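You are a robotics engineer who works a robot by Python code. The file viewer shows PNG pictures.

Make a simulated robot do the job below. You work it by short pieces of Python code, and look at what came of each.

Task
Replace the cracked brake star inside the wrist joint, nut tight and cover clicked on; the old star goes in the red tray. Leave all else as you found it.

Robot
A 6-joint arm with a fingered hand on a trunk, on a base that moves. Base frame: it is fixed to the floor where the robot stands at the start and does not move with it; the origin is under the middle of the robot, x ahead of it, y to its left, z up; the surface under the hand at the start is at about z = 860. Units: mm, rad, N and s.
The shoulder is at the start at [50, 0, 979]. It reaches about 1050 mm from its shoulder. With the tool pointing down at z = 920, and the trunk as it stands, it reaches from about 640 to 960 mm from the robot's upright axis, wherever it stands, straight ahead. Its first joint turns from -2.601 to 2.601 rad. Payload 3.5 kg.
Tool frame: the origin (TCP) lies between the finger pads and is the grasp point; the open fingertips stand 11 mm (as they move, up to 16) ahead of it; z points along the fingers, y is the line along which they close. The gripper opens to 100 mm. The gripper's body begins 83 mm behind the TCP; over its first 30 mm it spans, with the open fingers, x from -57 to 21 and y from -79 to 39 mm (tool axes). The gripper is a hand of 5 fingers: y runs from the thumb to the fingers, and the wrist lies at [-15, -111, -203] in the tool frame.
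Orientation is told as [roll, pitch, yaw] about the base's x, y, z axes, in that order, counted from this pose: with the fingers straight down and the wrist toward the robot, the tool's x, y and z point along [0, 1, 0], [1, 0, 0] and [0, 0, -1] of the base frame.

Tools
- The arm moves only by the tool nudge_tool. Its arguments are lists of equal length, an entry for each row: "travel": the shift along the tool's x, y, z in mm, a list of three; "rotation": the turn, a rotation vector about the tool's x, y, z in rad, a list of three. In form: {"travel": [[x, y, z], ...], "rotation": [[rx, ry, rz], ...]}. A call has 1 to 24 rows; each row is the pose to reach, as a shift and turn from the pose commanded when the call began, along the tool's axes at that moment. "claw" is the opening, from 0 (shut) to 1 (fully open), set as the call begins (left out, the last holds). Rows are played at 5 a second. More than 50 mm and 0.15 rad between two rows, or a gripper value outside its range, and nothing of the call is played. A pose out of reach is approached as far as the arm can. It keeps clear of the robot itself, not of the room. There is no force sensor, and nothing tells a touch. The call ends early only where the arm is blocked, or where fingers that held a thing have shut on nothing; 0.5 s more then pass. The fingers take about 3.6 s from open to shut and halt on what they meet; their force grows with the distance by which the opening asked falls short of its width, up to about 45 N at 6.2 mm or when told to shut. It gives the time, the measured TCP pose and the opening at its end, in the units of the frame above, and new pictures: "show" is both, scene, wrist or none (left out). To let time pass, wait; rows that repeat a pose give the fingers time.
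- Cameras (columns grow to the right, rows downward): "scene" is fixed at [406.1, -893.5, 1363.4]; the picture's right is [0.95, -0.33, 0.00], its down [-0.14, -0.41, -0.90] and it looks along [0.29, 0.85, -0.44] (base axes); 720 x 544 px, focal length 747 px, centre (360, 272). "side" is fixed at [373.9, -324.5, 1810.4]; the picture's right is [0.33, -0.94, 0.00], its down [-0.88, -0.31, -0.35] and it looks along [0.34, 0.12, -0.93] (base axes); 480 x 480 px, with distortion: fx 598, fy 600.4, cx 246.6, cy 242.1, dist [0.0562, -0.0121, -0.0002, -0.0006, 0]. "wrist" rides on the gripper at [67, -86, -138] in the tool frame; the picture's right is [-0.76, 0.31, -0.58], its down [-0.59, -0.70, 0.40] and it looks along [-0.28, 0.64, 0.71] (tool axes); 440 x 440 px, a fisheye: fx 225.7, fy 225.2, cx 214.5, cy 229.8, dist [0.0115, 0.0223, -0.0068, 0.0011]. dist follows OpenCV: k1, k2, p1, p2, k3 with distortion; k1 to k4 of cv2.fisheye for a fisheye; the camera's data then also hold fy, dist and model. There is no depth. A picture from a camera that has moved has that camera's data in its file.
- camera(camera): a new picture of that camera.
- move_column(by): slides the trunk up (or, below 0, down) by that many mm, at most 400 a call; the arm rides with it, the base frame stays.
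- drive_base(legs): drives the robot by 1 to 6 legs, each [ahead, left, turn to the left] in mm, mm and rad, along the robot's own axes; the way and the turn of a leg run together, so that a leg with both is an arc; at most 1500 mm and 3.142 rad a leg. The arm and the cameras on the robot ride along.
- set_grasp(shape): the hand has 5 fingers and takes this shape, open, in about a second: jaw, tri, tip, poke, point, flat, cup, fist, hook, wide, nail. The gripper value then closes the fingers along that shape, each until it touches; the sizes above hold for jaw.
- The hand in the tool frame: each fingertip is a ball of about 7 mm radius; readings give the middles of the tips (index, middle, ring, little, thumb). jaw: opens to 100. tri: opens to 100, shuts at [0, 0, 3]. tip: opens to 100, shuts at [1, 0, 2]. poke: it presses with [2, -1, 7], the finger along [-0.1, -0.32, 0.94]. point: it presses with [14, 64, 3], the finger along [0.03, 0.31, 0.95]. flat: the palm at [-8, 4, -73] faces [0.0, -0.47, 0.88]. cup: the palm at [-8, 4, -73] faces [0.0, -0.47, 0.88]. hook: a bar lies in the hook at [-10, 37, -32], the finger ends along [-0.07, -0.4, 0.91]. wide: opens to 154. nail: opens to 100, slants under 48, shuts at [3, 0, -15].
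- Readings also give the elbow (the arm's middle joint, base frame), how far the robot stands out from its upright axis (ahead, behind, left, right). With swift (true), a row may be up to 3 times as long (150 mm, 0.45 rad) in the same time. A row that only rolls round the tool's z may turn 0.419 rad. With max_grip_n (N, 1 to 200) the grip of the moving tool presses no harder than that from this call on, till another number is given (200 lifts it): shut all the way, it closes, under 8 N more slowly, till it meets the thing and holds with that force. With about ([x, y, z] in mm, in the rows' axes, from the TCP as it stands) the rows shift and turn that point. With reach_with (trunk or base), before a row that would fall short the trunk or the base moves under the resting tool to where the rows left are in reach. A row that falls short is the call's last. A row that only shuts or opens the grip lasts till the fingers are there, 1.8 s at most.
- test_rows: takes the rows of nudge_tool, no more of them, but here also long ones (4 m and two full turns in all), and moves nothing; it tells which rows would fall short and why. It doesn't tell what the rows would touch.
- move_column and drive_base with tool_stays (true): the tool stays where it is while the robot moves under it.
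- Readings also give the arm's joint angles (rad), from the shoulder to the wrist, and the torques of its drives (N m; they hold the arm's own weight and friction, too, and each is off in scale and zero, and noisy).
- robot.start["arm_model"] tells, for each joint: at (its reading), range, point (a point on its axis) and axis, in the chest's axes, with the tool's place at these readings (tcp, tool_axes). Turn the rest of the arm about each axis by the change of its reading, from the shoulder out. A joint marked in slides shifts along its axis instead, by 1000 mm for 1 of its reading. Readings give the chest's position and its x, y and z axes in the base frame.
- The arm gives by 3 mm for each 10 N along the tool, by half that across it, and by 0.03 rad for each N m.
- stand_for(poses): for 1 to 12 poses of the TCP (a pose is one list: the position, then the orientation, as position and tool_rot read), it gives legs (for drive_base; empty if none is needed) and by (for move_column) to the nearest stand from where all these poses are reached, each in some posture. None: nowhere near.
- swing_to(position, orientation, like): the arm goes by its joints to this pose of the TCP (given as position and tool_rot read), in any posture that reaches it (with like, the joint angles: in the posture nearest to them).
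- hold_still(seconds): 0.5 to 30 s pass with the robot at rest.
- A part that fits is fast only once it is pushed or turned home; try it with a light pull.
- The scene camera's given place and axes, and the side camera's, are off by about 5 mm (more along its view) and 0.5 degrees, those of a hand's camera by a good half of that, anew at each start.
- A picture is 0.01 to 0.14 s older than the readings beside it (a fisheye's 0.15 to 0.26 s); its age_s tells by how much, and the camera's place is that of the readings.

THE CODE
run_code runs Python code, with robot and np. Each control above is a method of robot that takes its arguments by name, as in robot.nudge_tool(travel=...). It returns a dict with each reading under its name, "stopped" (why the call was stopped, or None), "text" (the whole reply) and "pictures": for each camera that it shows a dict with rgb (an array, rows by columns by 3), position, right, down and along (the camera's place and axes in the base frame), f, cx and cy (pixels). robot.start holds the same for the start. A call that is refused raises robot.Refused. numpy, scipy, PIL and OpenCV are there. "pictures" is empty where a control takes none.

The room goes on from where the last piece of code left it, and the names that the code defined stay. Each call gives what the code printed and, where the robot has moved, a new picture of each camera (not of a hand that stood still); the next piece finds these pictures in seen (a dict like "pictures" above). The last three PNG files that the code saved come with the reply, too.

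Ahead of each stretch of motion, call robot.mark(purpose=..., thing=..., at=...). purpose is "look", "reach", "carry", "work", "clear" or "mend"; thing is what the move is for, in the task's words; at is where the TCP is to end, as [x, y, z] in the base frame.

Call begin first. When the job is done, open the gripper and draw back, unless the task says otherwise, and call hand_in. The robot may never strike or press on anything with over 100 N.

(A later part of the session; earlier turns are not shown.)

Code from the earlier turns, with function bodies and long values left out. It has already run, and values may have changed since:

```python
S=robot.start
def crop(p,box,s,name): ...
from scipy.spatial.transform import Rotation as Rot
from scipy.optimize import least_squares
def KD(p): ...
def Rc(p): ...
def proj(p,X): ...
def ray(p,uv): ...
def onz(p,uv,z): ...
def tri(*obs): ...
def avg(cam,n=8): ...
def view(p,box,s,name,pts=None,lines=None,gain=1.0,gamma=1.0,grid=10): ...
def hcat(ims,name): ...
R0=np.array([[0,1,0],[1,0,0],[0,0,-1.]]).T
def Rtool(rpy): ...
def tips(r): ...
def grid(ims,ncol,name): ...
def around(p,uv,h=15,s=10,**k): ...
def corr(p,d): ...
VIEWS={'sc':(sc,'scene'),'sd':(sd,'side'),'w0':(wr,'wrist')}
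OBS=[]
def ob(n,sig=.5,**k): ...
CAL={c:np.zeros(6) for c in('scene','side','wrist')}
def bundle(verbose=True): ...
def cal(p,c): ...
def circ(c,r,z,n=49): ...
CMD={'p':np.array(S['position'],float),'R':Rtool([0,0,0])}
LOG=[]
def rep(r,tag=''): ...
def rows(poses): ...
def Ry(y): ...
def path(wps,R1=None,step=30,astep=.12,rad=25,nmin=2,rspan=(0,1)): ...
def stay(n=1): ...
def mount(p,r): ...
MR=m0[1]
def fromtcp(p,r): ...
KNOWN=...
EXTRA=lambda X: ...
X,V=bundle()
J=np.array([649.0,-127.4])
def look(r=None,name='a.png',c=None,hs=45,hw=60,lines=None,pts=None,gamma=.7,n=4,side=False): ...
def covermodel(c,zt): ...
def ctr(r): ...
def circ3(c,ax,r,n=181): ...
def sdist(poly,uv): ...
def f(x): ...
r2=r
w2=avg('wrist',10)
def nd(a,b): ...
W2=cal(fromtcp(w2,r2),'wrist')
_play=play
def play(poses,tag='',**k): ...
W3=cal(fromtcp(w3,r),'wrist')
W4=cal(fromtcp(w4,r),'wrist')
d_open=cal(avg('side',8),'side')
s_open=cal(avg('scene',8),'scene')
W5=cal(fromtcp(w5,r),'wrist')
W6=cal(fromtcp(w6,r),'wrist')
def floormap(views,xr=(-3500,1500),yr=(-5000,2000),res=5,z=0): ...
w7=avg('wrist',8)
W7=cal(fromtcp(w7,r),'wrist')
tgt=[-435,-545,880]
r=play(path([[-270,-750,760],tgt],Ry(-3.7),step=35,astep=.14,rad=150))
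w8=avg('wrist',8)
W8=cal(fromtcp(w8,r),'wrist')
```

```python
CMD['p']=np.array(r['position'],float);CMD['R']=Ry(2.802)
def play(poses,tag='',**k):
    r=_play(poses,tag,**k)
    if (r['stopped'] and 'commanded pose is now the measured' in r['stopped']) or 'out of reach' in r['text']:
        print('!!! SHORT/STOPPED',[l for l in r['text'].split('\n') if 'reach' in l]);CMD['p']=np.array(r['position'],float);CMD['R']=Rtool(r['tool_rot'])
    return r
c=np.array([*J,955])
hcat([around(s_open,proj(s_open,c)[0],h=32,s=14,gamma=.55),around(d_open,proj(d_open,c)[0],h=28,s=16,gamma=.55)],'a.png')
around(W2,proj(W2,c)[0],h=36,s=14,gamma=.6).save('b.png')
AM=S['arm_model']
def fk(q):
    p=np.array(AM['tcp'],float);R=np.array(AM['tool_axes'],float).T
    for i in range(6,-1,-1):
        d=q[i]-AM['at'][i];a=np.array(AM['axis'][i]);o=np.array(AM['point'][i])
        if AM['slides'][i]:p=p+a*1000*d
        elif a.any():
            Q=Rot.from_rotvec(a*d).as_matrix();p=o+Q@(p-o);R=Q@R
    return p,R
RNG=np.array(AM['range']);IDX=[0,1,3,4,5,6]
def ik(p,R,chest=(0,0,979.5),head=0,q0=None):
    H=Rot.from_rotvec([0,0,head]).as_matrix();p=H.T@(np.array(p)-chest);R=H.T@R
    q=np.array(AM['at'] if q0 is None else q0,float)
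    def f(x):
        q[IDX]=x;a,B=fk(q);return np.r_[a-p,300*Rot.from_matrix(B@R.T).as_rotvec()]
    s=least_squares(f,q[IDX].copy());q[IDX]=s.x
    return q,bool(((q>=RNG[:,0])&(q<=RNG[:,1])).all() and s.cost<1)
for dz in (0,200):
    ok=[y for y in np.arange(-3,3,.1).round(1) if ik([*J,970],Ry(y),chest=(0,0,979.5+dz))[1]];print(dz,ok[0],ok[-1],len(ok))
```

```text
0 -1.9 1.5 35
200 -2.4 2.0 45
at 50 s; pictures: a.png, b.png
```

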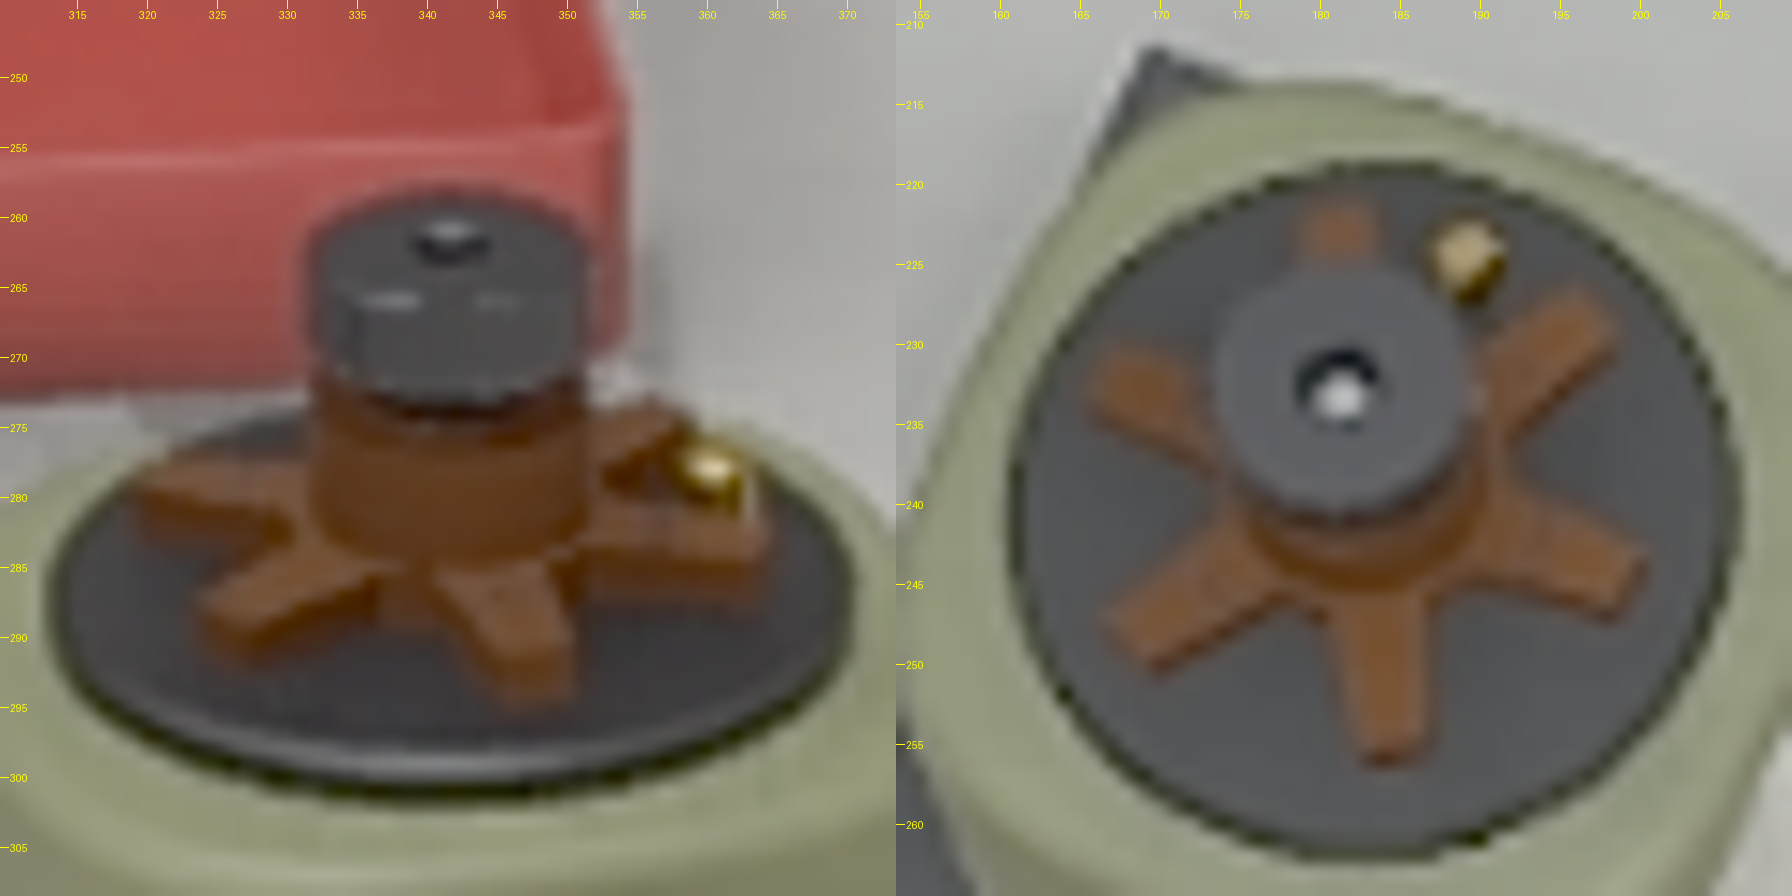

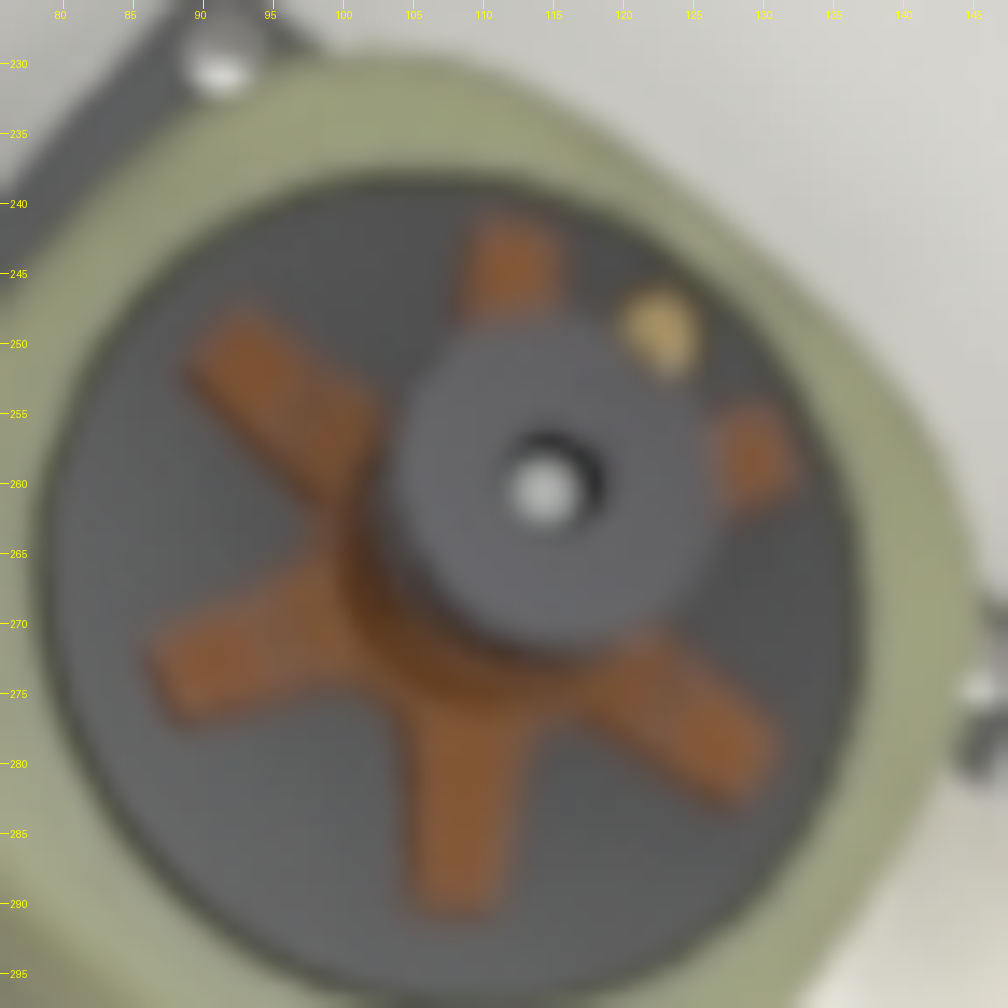

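```python
print('nut top',tri((s_open,(341.6,262.0)),(d_open,(181.2,232.6)),(W2,(115,259.9))))
print('pin',tri((s_open,(360,278)),(d_open,(189.2,224.2)),(W2,(122.7,248.9))))
from scipy.optimize import brentq
def zfront(p,c,r,v): return brentq(lambda z:proj(p,circ(c,r,z,181))[:,1].max()-v,700,1200)
for n,rr,v in [('nut top',12,266.4),('nut bot',12,273.6),('hub top',12,276.3),('arm top',12,284.6),('arm bot',12,289.5),('disc top',34,299),('disc bot',35,301.8)]: print(n,zfront(s_open,J,rr,v))
def starpoly(c,z,a,R=27,w0=4.6,w1=3.4,r0=12):
    P_=[]
    for k in range(6):
        t=a+k*np.pi/3;u=np.array([np.cos(t),np.sin(t)]);n=np.array([-u[1],u[0]])
        for rr,ww in((r0*.93,-w0),(R,-w1),(R,w1),(r0*.93,w0)):P_.append([*(np.array(c[:2])+rr*u+ww*n),z])
    return np.array(P_+[P_[0]])
def starfit(p,uvs,z):
    Q=np.array([onz(p,uv,z)[:2] for uv in uvs])
    c=Q.mean(0)
    def f(x):
        d=Q-x[:2];a=np.arctan2(d[:,1],d[:,0]);return np.r_[np.hypot(*d.T)-x[3],27*(((a-x[2]+np.pi/6)%(np.pi/3))-np.pi/6)]
    d=Q-c;a0=np.angle(np.exp(6j*np.arctan2(d[:,1],d[:,0])).mean())/6
    s=least_squares(f,[*c,a0,27]);print('centre',s.x[:2],'deg',np.degrees(s.x[2]),'R',s.x[3],'rms',s.fun.std());return s.x
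a=starfit(d_open,[(181,221),(197.4,227.8),(199.6,244.6),(183.9,255.6),(168,248.2),(166.2,231.9)],950)
a=starfit(W2,[(112.2,241),(131.8,257),(129.8,280.8),(107.7,290.8),(87,274.2),(91.2,249.2)],950)
b=starfit(d_open,[(158.5,125.3),(174,124.9),(181.9,136.6),(174.2,149),(158,149.2),(150.6,137.6)],867)
hcat([around(p,proj(p,c)[0],h=32,s=9,gamma=.55,lines=[proj(p,starpoly(J,950,a[2])),proj(p,circ(J,12,975)),proj(p,circ(J,12,961))]) for p in (s_open,d_open,W2)],'a.png')
NS=X['star']
hcat([around(p,proj(p,NS)[0],h=24,s=12,gamma=.8,lines=[proj(p,starpoly(NS,866.5,b[2])),proj(p,circ(NS,12,NS[2]))]) for p in (s_open,d_open,V['w0'])],'b.png')
```

```text
nut top (array([ 647.935, -128.079,  974.984]), [[-0.9, 0.3], [0.0, 0.5], [0.9, -1.5]])
pin (array([ 672.522, -128.982,  950.677]), [[0.3, -0.2], [0.0, 0.8], [0.1, -0.8]])
nut top 974.9266724390982
nut bot 965.407385422896
hub top 961.814143756133
arm top 950.6869767872446
arm bot 944.0597334031755
disc top 942.9991957206172
disc bot 939.7965434823927
centre [ 649.274 -127.358] deg 27.12465559984584 R 28.06153392014766 rms 0.4275654706126858
centre [ 647.009 -128.105] deg 27.234874376817448 R 27.887721960410378 rms 0.41340674446063014
centre [845.846  -8.666] deg -8.110662678872705 R 28.172989451594038 rms 0.20579975711026494
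at 50 s; pictures: a.png, b.png
```

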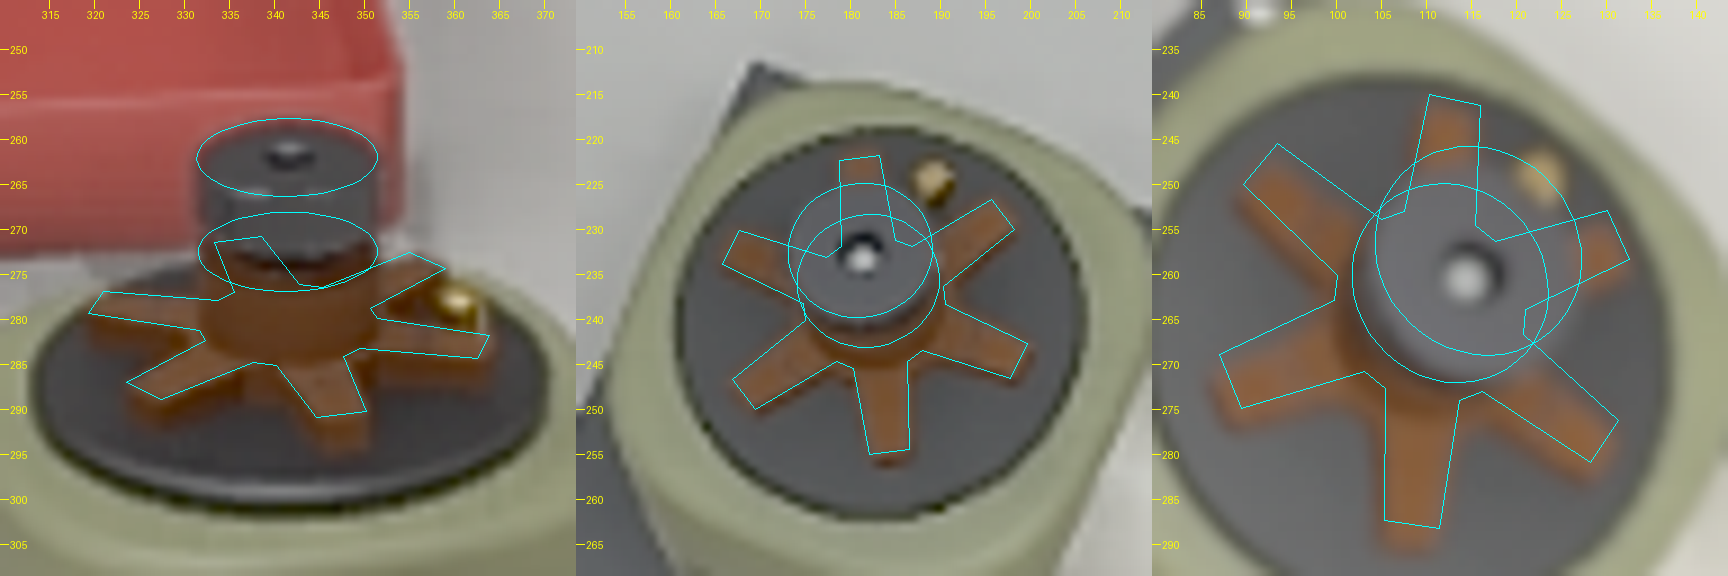

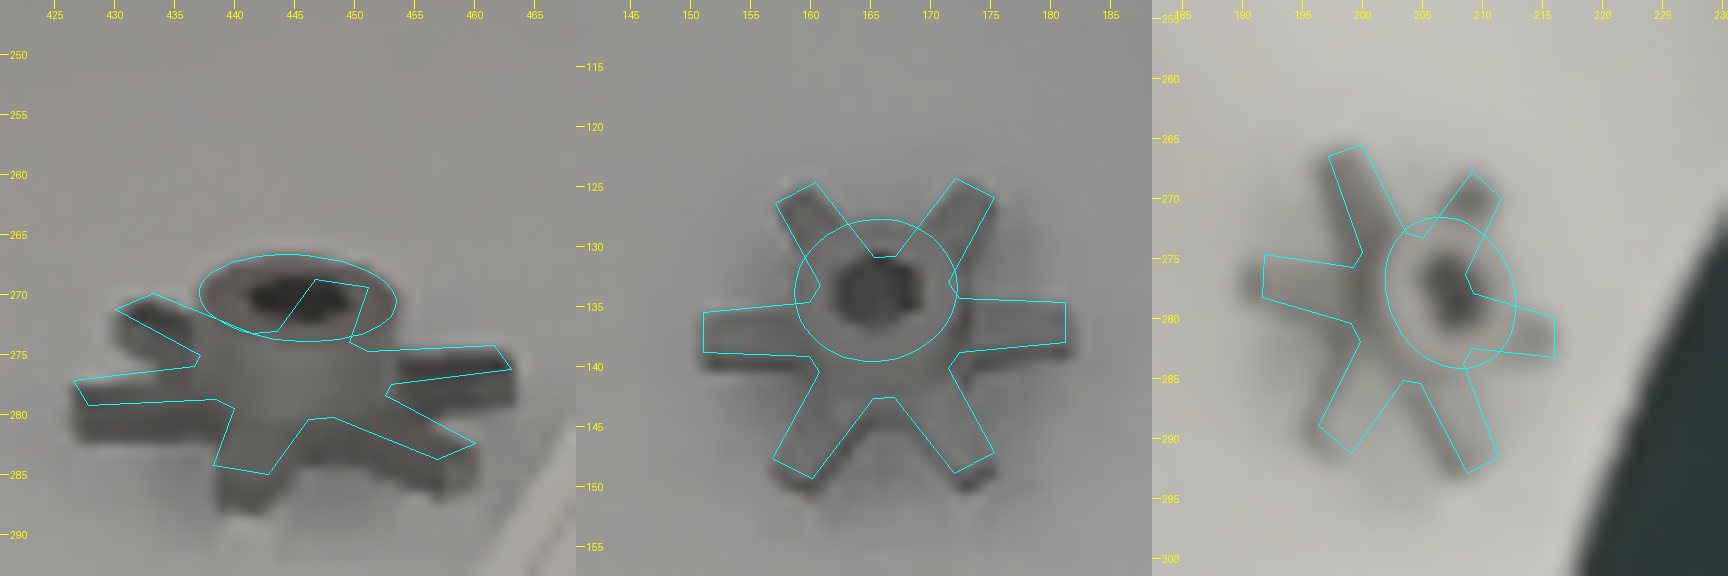

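```python
def chk(poses):
    t=robot.test_rows(**rows(poses))['text'].split('\n')[0]
    if 'every row is in reach' not in t: raise RuntimeError(t)
    return poses
robot.mark(purpose='reach',thing='nut',at=[J[0],J[1],973.6])
r=play(chk(path([[-130,-800,960],[300,-720,1060]],Ry(-2.3),step=46,astep=.14,rad=170)),claw=.38)
r=play(chk(path([[590,-440,1060],[J[0],J[1],1055],[J[0],J[1],1000]],Ry(-1.75),step=44,astep=.14,rad=60)))
rr=r
w,s=look(c=np.array([*J,975]),lines=[circ(J,12,975),starpoly(J,950.3,np.radians(27.2),R=28)],pts=tips(r))
```

```text
t 55.8 stop None pos [300.4, -713.3, 1060.6] err [0.4 6.7 0.6] rot [-0.001, -0.003, -2.294] w 38.2
   tips [[9.3, 25.7, 4.2], [-9.5, 25.8, 4.9], [-22.9, -17.2, -40.6], [-33.1, -16.4, -49.5], [0.5, -27.2, 2.7]]
   q [1.101, 1.96, 0.0, 0.271, -0.602, -1.667, 1.038] tau [-0.54, 17.71, -0.69, 10.26, -0.73, 0.3, -0.03] chest [-2.1, -0.4, 979.1]
 t 61.7 stop None pos [647.2, -120.6, 999.5] err [-1.8  6.8 -0.5] rot [0.0, -0.001, -1.748] w 38.2
   tips [[9.3, 25.7, 4.2], [-9.5, 25.8, 4.9], [-22.9, -17.2, -40.6], [-33.1, -16.4, -49.5], [0.5, -27.2, 2.7]]
   q [0.014, 1.925, 0.0, 0.162, -0.695, -1.948, 1.473] tau [-0.26, 15.41, -0.22, 9.62, -0.82, 0.12, -0.1] chest [-0.8, 1.6, 978.4]
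at 62 s; pictures: scene, wrist, side, a.png
```

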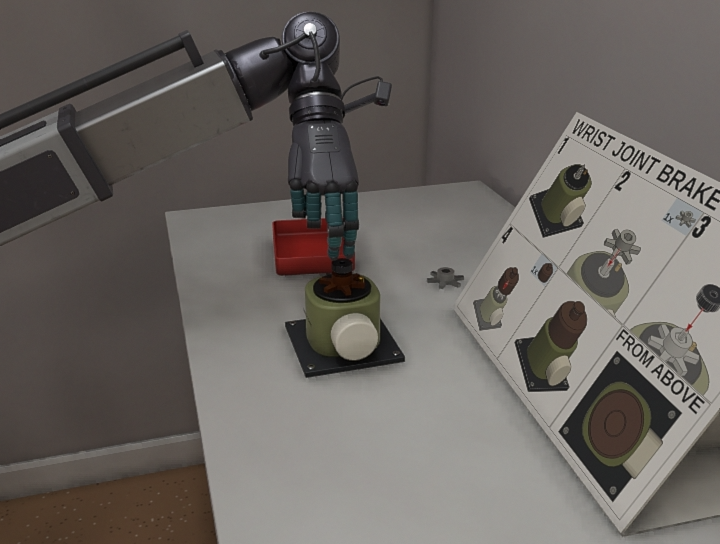

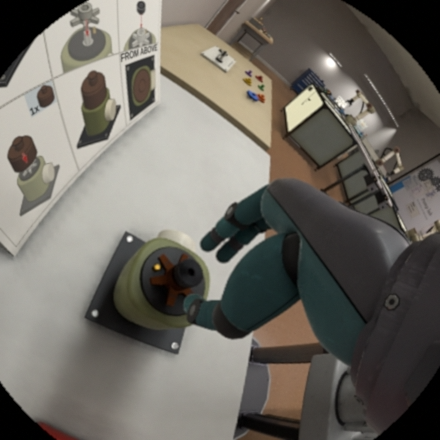

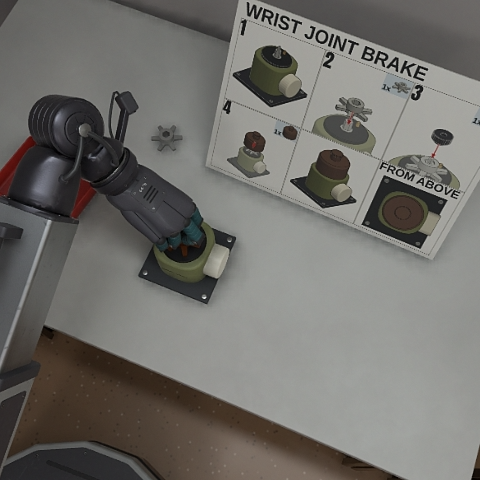

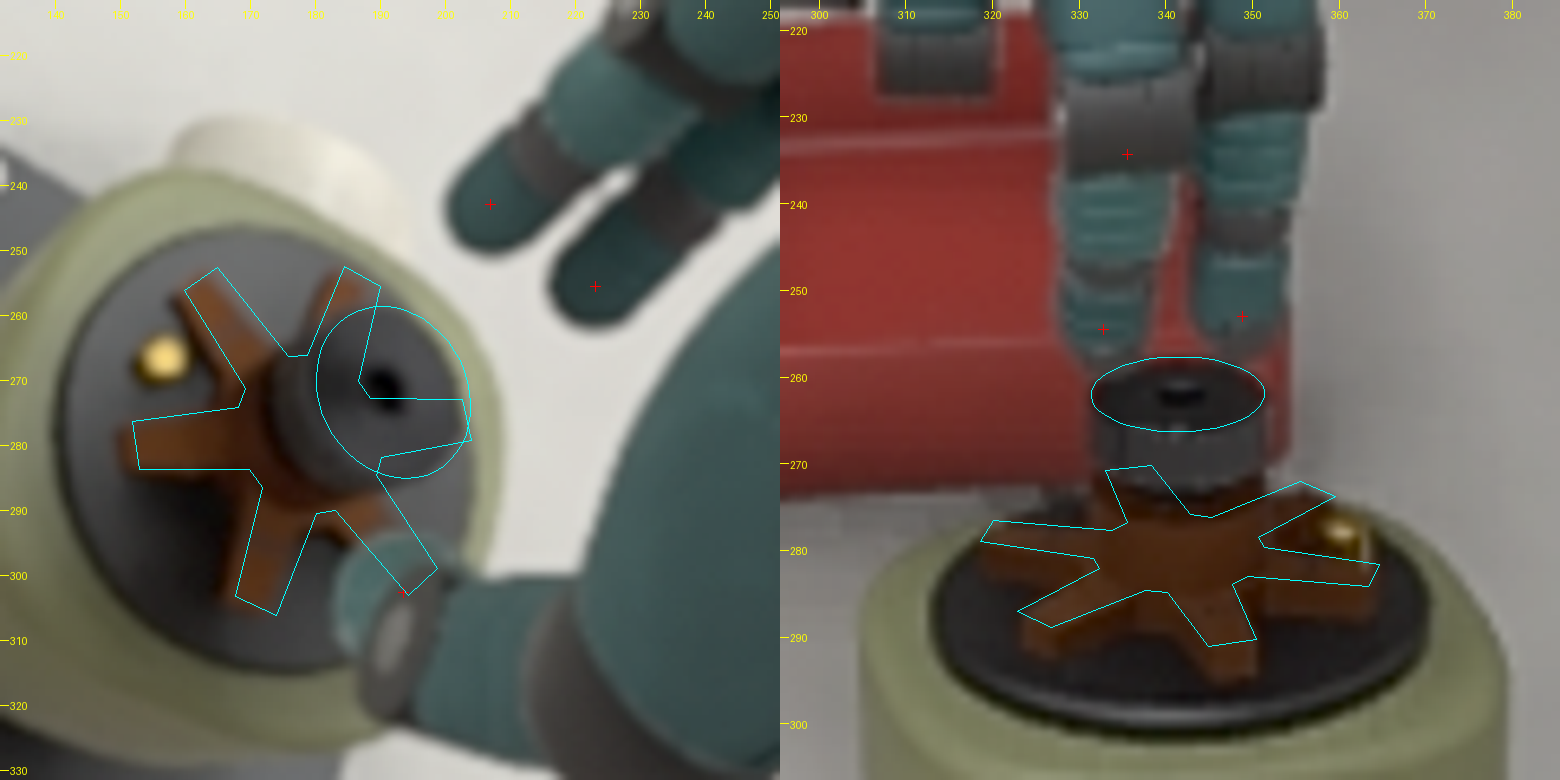

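```python
CMD['p']=CMD['p']+[-.7,6.7,0]
w9=avg('wrist',10)
VIEWS['w9']=(fromtcp(w9,rr),'wrist');VIEWS['w2']=(fromtcp(w2,r2),'wrist')
W9=cal(VIEWS['w9'][0],'wrist')
ns=['s1','s3','s4','b1']
grid([around(W9,proj(W9,X[n])[0],h=12,s=14,pts=proj(W9,X[n]),grid=2*2) for n in ns]+[around(W2,proj(W2,X[n])[0],h=12,s=14,pts=proj(W2,X[n]),grid=4) for n in ['s1','s2','s4','star']],4,'a.png')
print([proj(W9,X[n])[0].round(1) for n in ns],[proj(W2,X[n])[0].round(1) for n in ['s1','s2','s4','star']])
for p,q in [(w9,rr)]:print(mount(p,q)[0],Rot.from_matrix(MR.T@mount(p,q)[1]).as_rotvec())
```

```text
[array([175.6, 345.2]), array([129.6, 238.3]), array([ 95.4, 313.2]), array([ 16. , 245.9])] [array([ 45.9, 283.2]), array([109.4, 331.2]), array([ 92.3, 228. ]), array([114.2, 149.2])]
[  65.759  -87.628 -138.488] [ 0.001 -0.001 -0.001]
at 62 s; pictures: a.png
```

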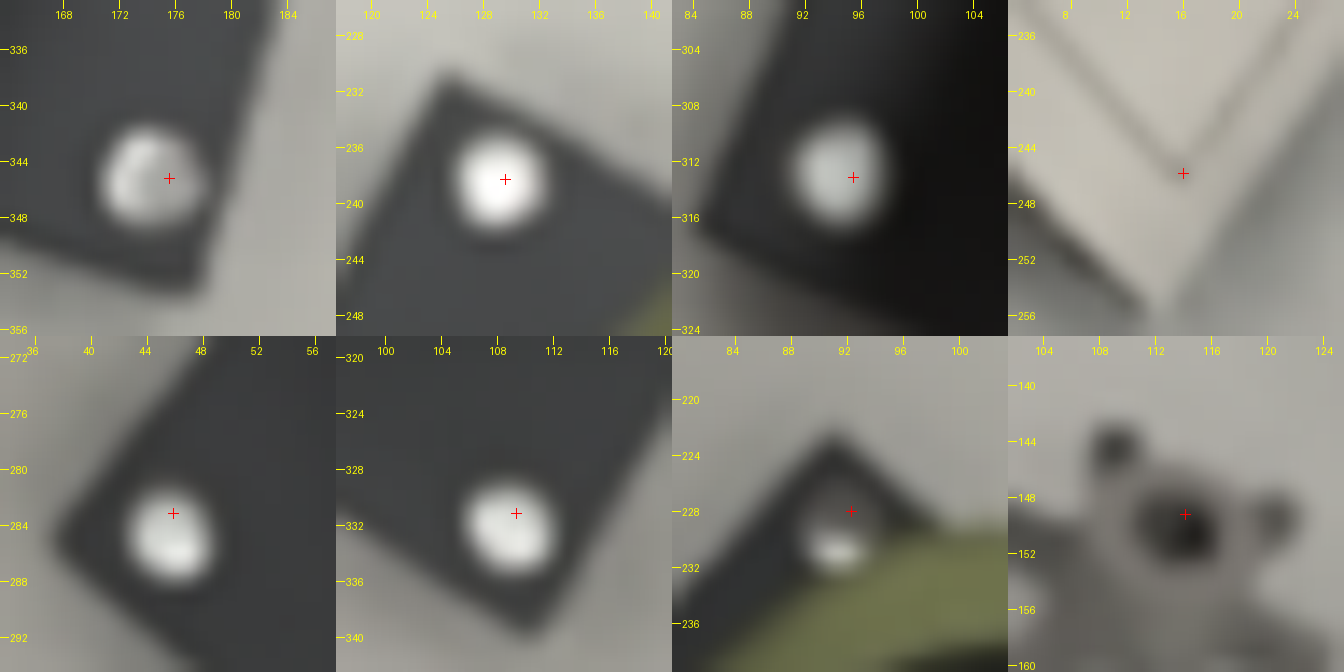

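```python
ob('s1',w9=(174.3,345.3),w2=(45.7,284.7),sig=.3);ob('s3',w9=(129.2,238.4),sig=.3);ob('s4',w9=(94.5,312.9),w2=(91.4,228.9),sig=.3);ob('b1',w9=(15.6,246),sig=.6);ob('s2',w2=(108.8,332.2),sig=.3);ob('star',w2=(113.5,150.2),sig=.3)
ob('nut',sc=(341.6,262.0),sd=(181.2,232.6),w2=(115,259.9),w9=(190.6,271.6),sig=.4)
ob('pin',sc=(360,278),sd=(189.2,224.2),w2=(122.7,248.9),w9=(157,266.6),sig=.5)
T9=tips(rr);KNOWN+=[(T9[0],'w9',(207.2,243.5),1.),(T9[1],'w9',(223,255),1.),(T9[0],'sc',(348.4,251.8),1.),(T9[1],'sc',(332.8,253.8),1.)]
EXTRA=lambda X:[(X['s1'][2]-X['s2'][2])/.2,(X['s1'][2]-X['s3'][2])/.2,(X['s1'][2]-X['s4'][2])/.2,(X['p1'][2]-X['p3'][2])/.2,(X['tc'][2]-860)/5,*(((X['s1']+X['s2']+X['s3']+X['s4'])/4-X['knob'])[:2]/.2),*((X['nut']-X['knob'])[:2]/.2)]
def bundle(verbose=True):
    names=sorted({o[0] for o in OBS}); wv=[v for v in VIEWS if VIEWS[v][1]=='wrist']
    X0=[tri(*[(VIEWS[v][0],uv) for m,v,uv,s in OBS if m==n])[0] for n in names]
    x0=np.r_[np.zeros(18+6*len(wv)),np.ravel(X0)]
    def unpack(x):
        C={'scene':x[:6],'side':x[6:12],'wrist':x[12:18]}
        Dv={v:x[18+6*i:24+6*i] for i,v in enumerate(wv)}
        X={n:x[18+6*len(wv)+3*i:][:3] for i,n in enumerate(names)}
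        V={v:corr(p,C[c]+Dv.get(v,0)) for v,(p,c) in VIEWS.items()}
        return C,Dv,X,V
    def res(x):
        C,Dv,X,V=unpack(x); r=[]
        r+=list(C['scene']/[4,4,7,.007,.007,.007])+list(C['side']/[4,4,7,.007,.007,.007])+list(C['wrist']/[2.2,2.2,3.5,.004,.004,.004])
        for v in wv:r+=list(Dv[v]/[.7,.7,.7,.002,.002,.002])
        for n,v,uv,s in OBS:r+=list((proj(V[v],X[n])[0]-uv)/s)
        V0={v:corr(p,C[c]) for v,(p,c) in VIEWS.items()}
        for P_,v,uv,s in KNOWN:r+=list((proj(V0[v],P_)[0]-uv)/s)
        return np.r_[r,EXTRA(X)]
    sol=least_squares(res,x0,x_scale='jac')
    C,Dv,X,V=unpack(sol.x); cov=np.linalg.inv(sol.jac.T@sol.jac); sg=unpack(np.sqrt(np.diag(cov)))[2]
    CAL.update(C)
    print('cost',sol.cost,len(sol.fun)-len(x0));print(C);print(Dv)
    for n in names:print(n,X[n].round(1),sg[n].round(1),max(np.abs(proj(V[v],X[n])[0]-uv).max() for m,v,uv,s in OBS if m==n).round(1))
    return X,V
X,V=bundle()
J=(X['nut'][:2]+X['knob'][:2])/2;print(J)
assert np.linalg.norm(J-[649,-127.4])<2 and abs(X['nut'][2]-975)<2
ZN=X['nut'][2]-1.4
robot.mark(purpose='reach',thing='nut',at=[J[0],J[1],ZN])
r=play(path([[*J,990],[*J,ZN]],step=10,rad=6))
r=play(stay(1),claw=.15,max_grip_n=22)
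print(ctr(r))
w,s=look(c=np.array([*J,970]),hs=35,hw=50,pts=tips(r),gamma=.55)
```

```text
cost 18.516288824450363 106
{'scene': array([-0.581,  4.408, -5.158, -0.005,  0.003, -0.002]), 'side': array([ 0.102,  3.34 , -2.804, -0.005,  0.004, -0.007]), 'wrist': array([ 2.806,  0.578,  0.054, -0.001,  0.   , -0.002])}
{'w0': array([ 0.161, -0.116,  0.146,  0.   ,  0.   , -0.   ]), 'w1': array([-0.487,  0.274, -0.031, -0.001, -0.001,  0.   ]), 'w9': array([ 0.656,  0.186, -0.262,  0.   ,  0.   , -0.001]), 'w2': array([ 0.189, -0.786,  0.15 ,  0.001,  0.001,  0.001])}
b1 [ 819.5 -104.3  871.4] [0.9 0.8 1.4] 0.3
b2 [ 781.1 -514.4  865. ] [1.5 1.6 1.8] 0.2
knob [ 648.7 -127.8  999.6] [0.4 0.5 0.7] 0.3
nut [ 648.7 -127.8  973.6] [0.4 0.5 0.7] 0.6
p1 [590.5 -63.6 867.4] [0.8 0.9 1.1] 0.6
p3 [ 707.9 -191.6  867.4] [1.  1.2 1.1] 0.2
pin [ 672.9 -129.1  950. ] [0.5 0.6 0.8] 0.6
s1 [598.3 -72.7 869.1] [0.5 0.6 0.8] 0.2
s2 [ 593.  -178.1  869.1] [0.6 0.7 0.9] 0.2
s3 [ 699.1 -183.3  869.1] [0.6 0.7 0.9] 0.3
s4 [704.3 -77.1 869.2] [0.5 0.5 0.9] 0.3
star [847.2  -8.6 876. ] [0.8 0.7 1. ] 0.1
tc [1103.9  377.   859.6] [3.7 3.7 2.7] 0.5
[ 648.74  -127.823]
 t 63.0 stop None pos [647.1, -127.6, 973.7] err [-1.6  0.2  1.5] rot [0.0, -0.001, -1.748] w 38.2
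   tips [[9.3, 25.7, 4.2], [-9.5, 25.8, 4.9], [-22.9, -17.2, -40.6], [-33.1, -16.4, -49.5], [0.5, -27.2, 2.7]]
   q [0.024, 1.885, 0.0, 0.154, -0.684, -1.909, 1.492] tau [-0.14, 15.16, -0.17, 8.24, -0.79, 0.08, -0.02] chest [-0.7, 1.5, 978.4]
 t 64.5 stop None pos [646.7, -127.1, 973.7] err [-2.   0.7  1.5] rot [0.0, -0.003, -1.748] w 17.9
   tips [[9.0, 17.3, 4.2], [-9.2, 13.3, 3.1], [-23.2, -19.3, -48.3], [-31.2, -18.1, -56.5], [-1.2, -15.8, 1.6]]
   q [0.024, 1.885, 0.0, 0.154, -0.686, -1.911, 1.494] tau [0.38, 15.53, -0.4, 9.38, -1.14, 0.42, -0.03] chest [-0.8, 1.7, 978.4]
(array([3.04 , 1.015]), np.float64(17.341373300250126))
at 65 s; pictures: scene, wrist, side, a.png
```

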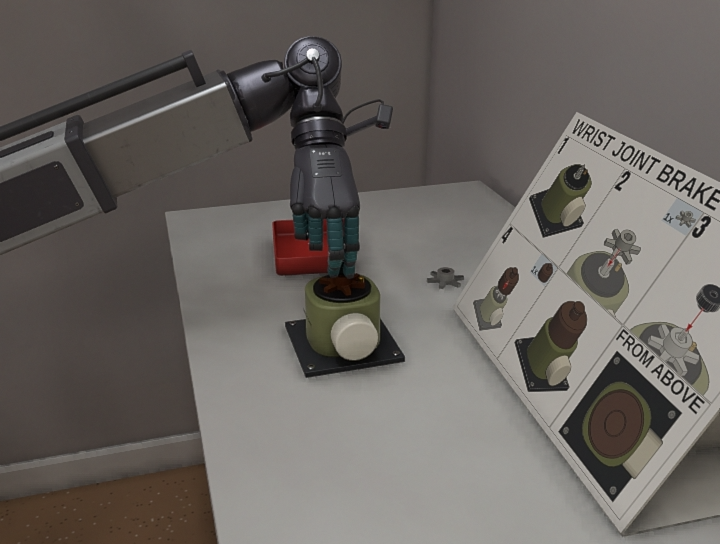

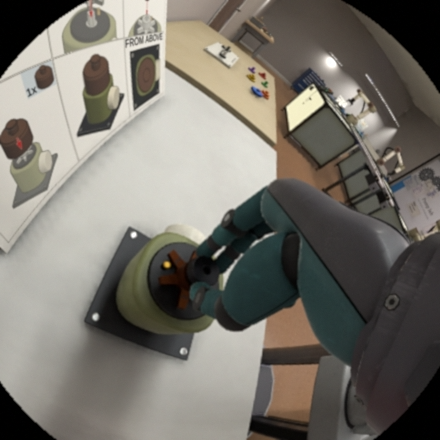

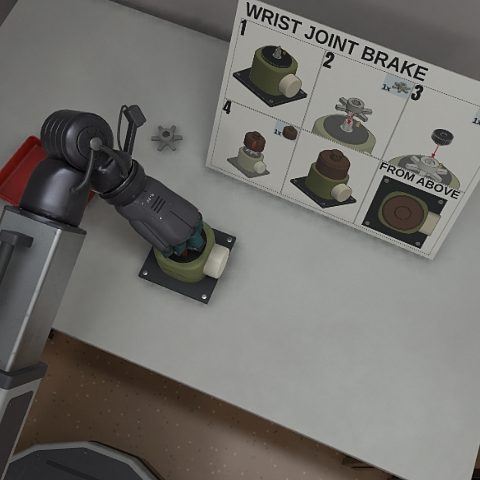

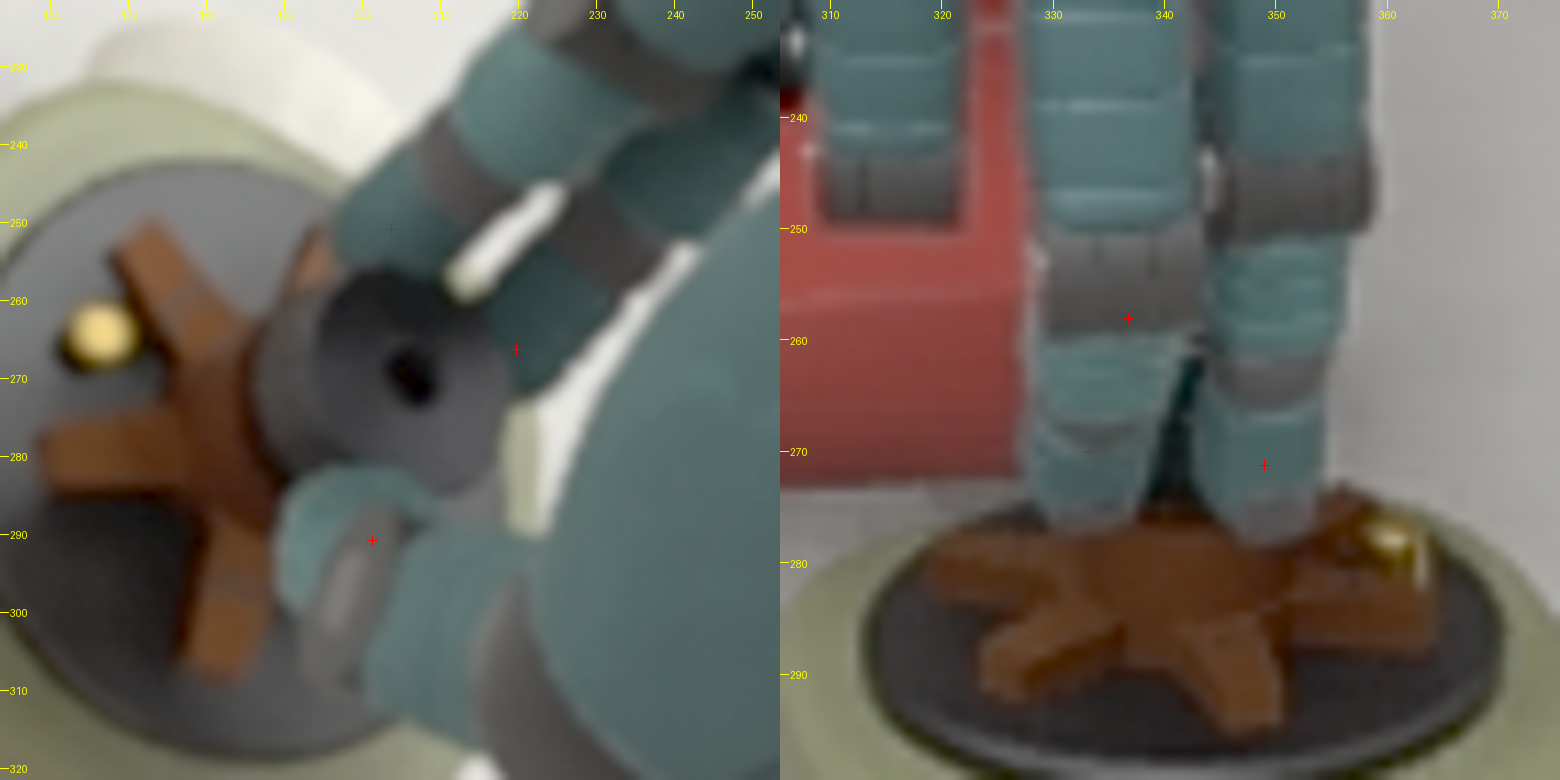

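```python
def yawof(R): return Rot.from_matrix(R@R0.T).as_euler('xyz')[2]
def turn(c,da,dz=0,step=.14):
    n=int(np.ceil(abs(da)/step));c=np.array([c[0],c[1],0]);out=[]
    for t in np.arange(1,n+1)/n:
        Q=Rot.from_rotvec([0,0,da*t]).as_matrix();out.append((c+Q@(CMD['p']-c)+[0,0,dz*t],Q@CMD['R']))
    return out
JC=J+[1.8,-.5]
robot.mark(purpose='work',thing='nut (unscrew)',at=[J[0],J[1],ZN+1])
r=play(chk(turn(JC,3.1,0.5)))
print(ctr(r))
w,s=look(c=np.array([*J,970]),hs=35,hw=50,pts=tips(r),gamma=.55,lines=[circ(J,12,973.8),starpoly(J,949.2,np.radians(27.2),R=28)])
```

```text
Traceback (most recent call last):
  File "code29", line 10, in <module>
    r=play(chk(turn(JC,3.1,0.5)))
           ~~~^^^^^^^^^^^^^^^^^^
  File "code26", line 4, in chk
    if 'every row is in reach' not in t: raise RuntimeError(t)
                                         ^^^^^^^^^^^^^^^^^^^^^
RuntimeError: would fall short: row 20, 21, 22, 23 (row 20: the arm would meet the robot's body; short by 1.0 mm and 0.157 rad; the last pose is in reach with the trunk moved by 200.0 mm; with reach_with the robot looks for a place from which the rows are in reach)
at 65 s; pictures: scene, wrist, side
```

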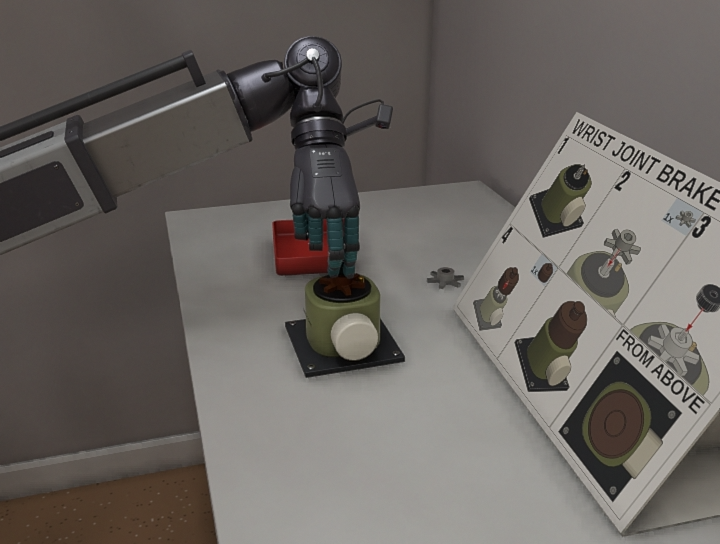

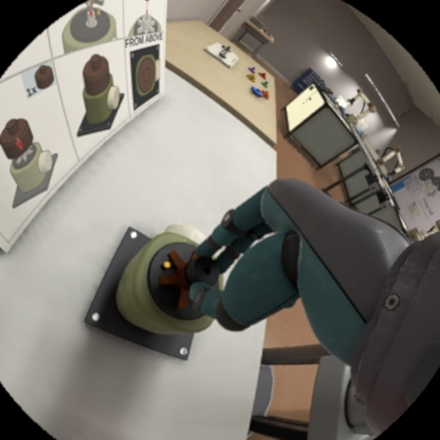

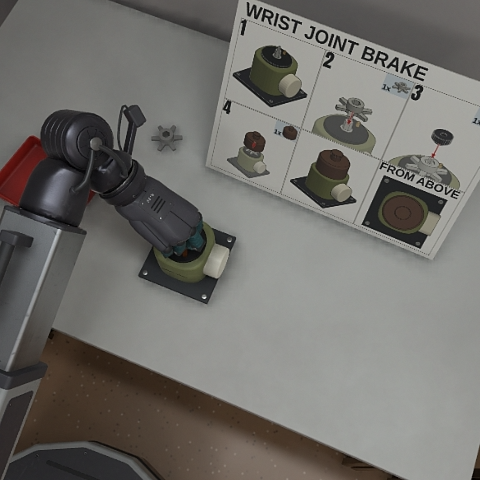

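```python
r=play(chk(turn(JC,2.45,0.4)))
print(ctr(r))
w,s=look(c=np.array([*J,970]),hs=35,hw=50,pts=tips(r),gamma=.55,lines=[circ(J,12,973.8),starpoly(J,949.2,np.radians(27.2),R=28)])
```

```text
t 68.6 stop None pos [649.9, -130.8, 973.8] err [-1.7 -0.9  1.2] rot [-0.006, -0.003, 0.703] w 15.7
   tips [[7.6, 16.1, 3.7], [-9.3, 12.4, 3.6], [-23.2, -19.6, -53.9], [-32.3, -17.7, -61.4], [4.7, -16.0, 2.9]]
   q [0.386, 1.904, 0.0, 0.119, 0.564, -1.564, -0.995] tau [-2.11, 13.96, -0.18, 7.15, 1.2, -0.08, -0.1] chest [-0.6, 0.4, 978.8]
(array([2.18 , 0.409]), np.float64(16.600953563743833))
at 69 s; pictures: scene, wrist, side, a.png
```

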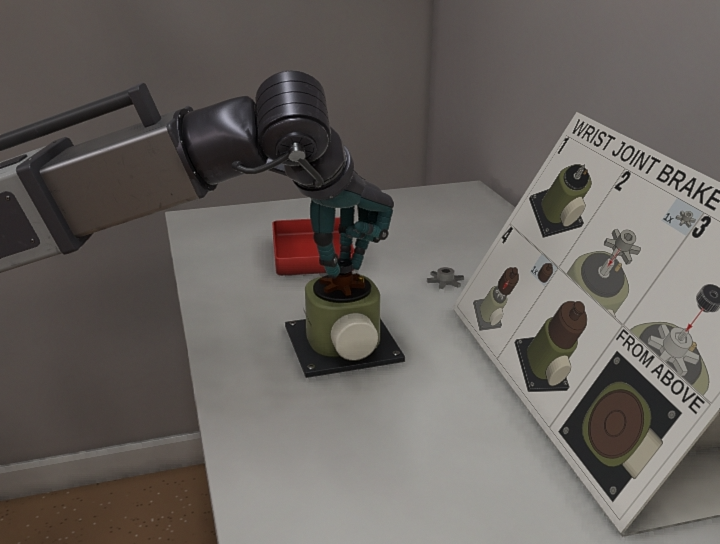

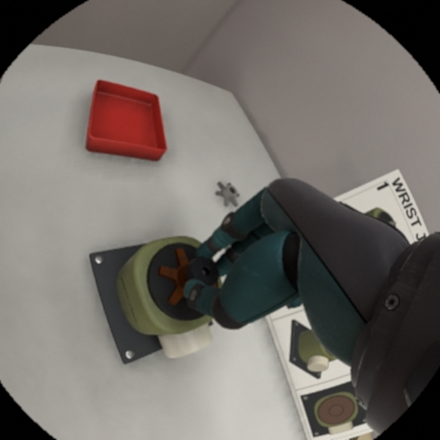

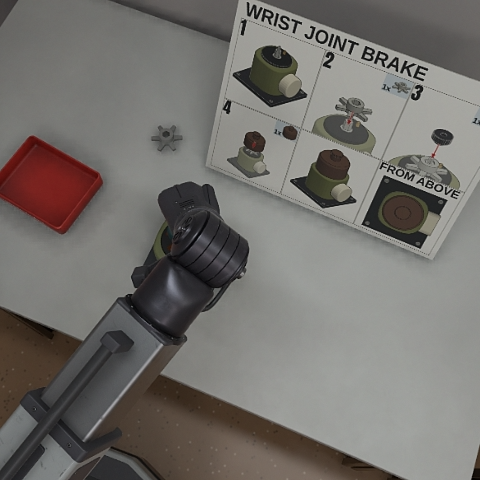

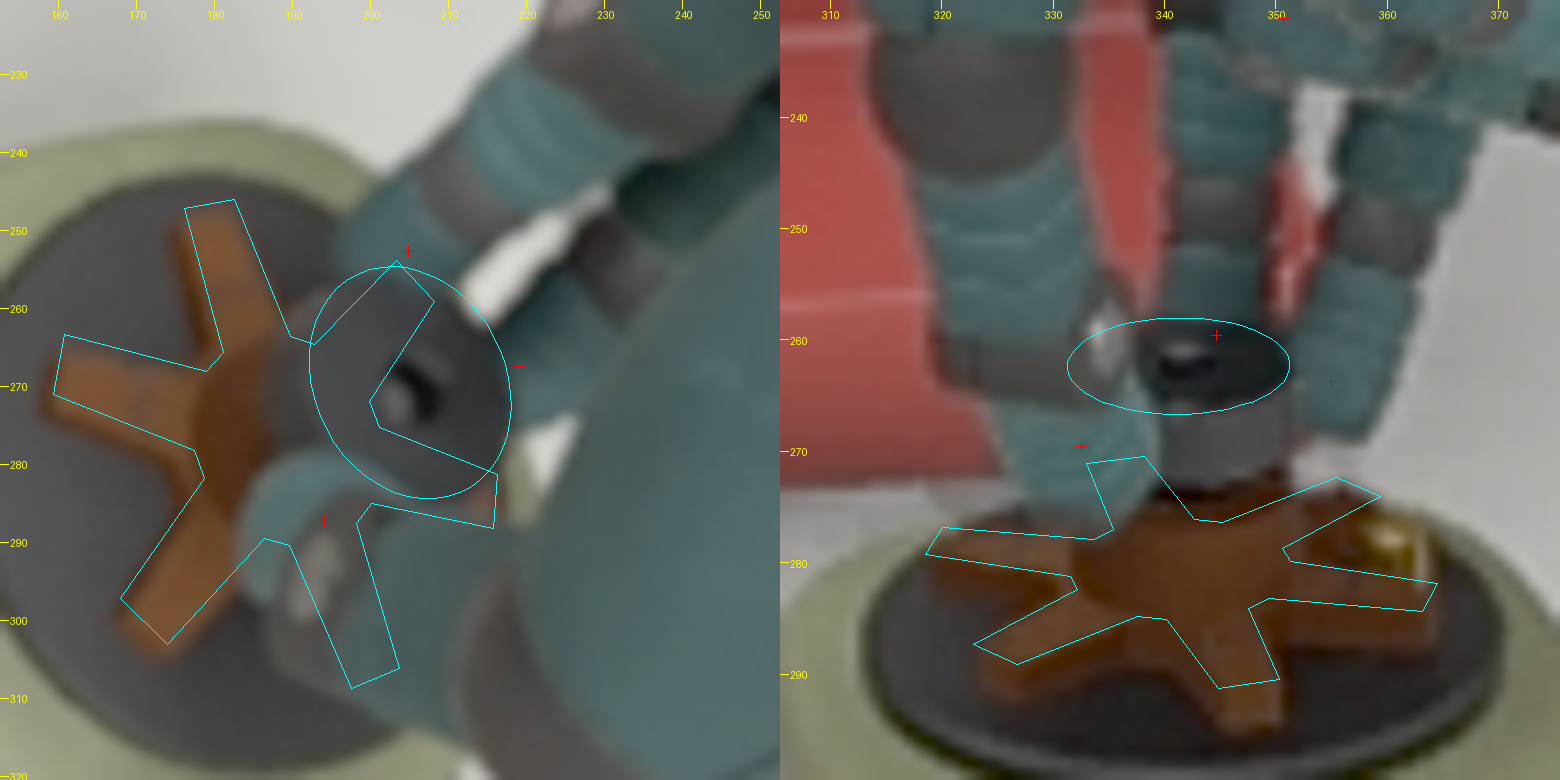

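```python
def frames(q):
    Q=np.eye(3);t=np.zeros(3);out=[]
    for i in range(7):
        d=q[i]-AM['at'][i];a=np.array(AM['axis'][i]);o=np.array(AM['point'][i])
        aw=Q@a;ow=Q@o+t
        if AM['slides'][i]:t=t+aw*1000*d
        elif a.any():
            Qi=Rot.from_rotvec(aw*d).as_matrix();Q=Qi@Q;t=ow+Qi@(t-ow)
        out.append((aw,ow,Q.copy(),t.copy()))
    return out
def feats(q):
    F=frames(q);g=np.array([0,0,1.]);R=F[6][2];d=q[3]
    def m(a):return [a@np.cross(R[:,k],g) for k in range(3)]
    ce=np.hypot(*F[3][0][:2])
    return {0:[1],1:[1,ce,ce*d,F[1][0]@np.cross(F[6][0],g)],3:[1,F[3][0][2]],4:[1]+m(F[4][0]),5:[1]+m(F[5][0]),6:[1]+m(F[6][0])[:2]}
FREE=[S]+[l[3] for i,l in enumerate(LOG) if l[3]['grip_width']>30 or l[3]['grip_width'] in(16.3,0.1)]
def fitg():
    global GM;GM={}
    for j in IDX:
        A=np.array([feats(r['joint angles'])[j] for r in FREE]);b=np.array([r['joint torques'][j] for r in FREE])
        GM[j]=np.linalg.solve(A.T@A+1e-4*np.eye(A.shape[1]),A.T@b);print(j,GM[j],(A@GM[j]-b).std().round(3))
fitg()
def wrench(r,verbose=True):
    q=r['joint angles'];F=frames(q);p,_=fk(q);ft=feats(q)
    res=np.array([r['joint torques'][j]-np.dot(GM[j],ft[j]) for j in IDX])
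    Jm=np.array([np.r_[F[j][0],0,0,0] if j==3 else np.r_[np.cross(F[j][0],(p-F[j][1])/1000),F[j][0]] for j in IDX])
    sg=np.array([.5,.6,.6,.07,.07,.04]);pr=np.array([30,30,30,.15,.15,1])
    A=Jm/sg[:,None];w_=-np.linalg.solve(A.T@A+np.diag(1/pr**2),A.T@(res/sg))
    if verbose:print('res',res.round(2),'ext force/torque on hand',w_.round(2))
    return w_
for l in LOG[-3:]:wrench(l[3])
wrench(LOG[3][3]);wrench(LOG[4][3])
print(np.c_[np.arange(255,290),s_open['flt'][255:290,342:347].mean(1),s['flt'][255:290,342:347].mean(1)].round(0))
```

```text
0 [-0.707] 0.383
1 [-0.992 13.027 27.08   0.53 ] 0.247
3 [ 0.304 25.315] 0.31
4 [-0.05   0.815 -0.024 -0.826] 0.042
5 [-0.049  0.795  0.007  1.096] 0.068
6 [-1.431  0.89   2.246] 0.031
res [ 0.57 -0.16  0.13  0.02  0.06  0.06] ext force/torque on hand [-0.33  0.57  0.6  -0.06  0.02  0.05]
res [ 1.09  0.21  1.27 -0.33  0.4   0.04] ext force/torque on hand [-1.23  2.03 -0.21 -0.02  0.01 -0.04]
res [-1.4  -0.56 -1.42  0.58 -0.46 -0.03] ext force/torque on hand [ 0.54 -2.53  0.49 -0.07 -0.02 -0.2 ]
res [ 1.75  1.38 -0.75 -0.37  0.08 -0.05] ext force/torque on hand [ 2.    2.01 -2.26 -0.04  0.11 -0.  ]
res [ 0.56  0.73 -0.07 -0.02 -0.02 -0.05] ext force/torque on hand [ 0.87  0.52 -1.18 -0.04  0.02 -0.07]
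[[255. 136.  48.  44.  14.  26.  26.]
 [256. 125.  40.  36.  14.  25.  26.]
 [257. 115.  43.  40.  15.  25.  25.]
 [258.  75.  29.  27.  14.  21.  21.]
 [259.  41.  21.  21.   6.  10.  11.]
 [260.  33.  27.  28.   9.  10.  11.]
 [261.  41.  40.  41.  18.  19.  20.]
 [262.  21.  20.  21.   5.   6.   7.]
 [263.  22.  21.  22.   4.   5.   6.]
 [264.  29.  28.  29.   6.   8.   8.]
 [265.  29.  28.  28.   6.   7.   7.]
 [266.  35.  34.  34.  15.  15.  16.]
 [267.  30.  29.  29.  27.  26.  26.]
 [268.  29.  28.  28.  26.  25.  25.]
 [269.  29.  28.  28.  25.  25.  25.]
 [270.  29.  28.  28.  25.  24.  24.]
 [271.  30.  28.  29.  26.  25.  25.]
 [272.  33.  31.  32.  28.  26.  26.]
 [273.  19.  15.  15.  15.  12.  11.]
 [274.  11.   3.   1.   7.   1.   0.]
 [275.  23.  10.   5.  16.   6.   2.]
 [276.  28.  10.   3.  21.   6.   1.]
 [277.  38.  16.   6.  33.  14.   5.]
 [278.  44.  20.   8.  39.  17.   6.]
 [279.  43.  18.   6.  39.  16.   5.]
 [280.  42.  18.   5.  38.  16.   5.]
 [281.  42.  17.   5.  37.  15.   4.]
 [282.  40.  17.   5.  36.  14.   4.]
 [283.  40.  16.   4.  35.  14.   3.]
 [284.  39.  15.   2.  34.  14.   3.]
 [285.  47.  21.   8.  34.  14.   4.]
 [286.  59.  32.  18.  34.  15.   6.]
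 [287.  55.  29.  15.  32.  14.   5.]
 [288.  52.  27.  13.  33.  15.   7.]
 [289.  50.  25.  11.  32.  13.   5.]]
at 69 s; pictures: none, as the robot has not moved
```

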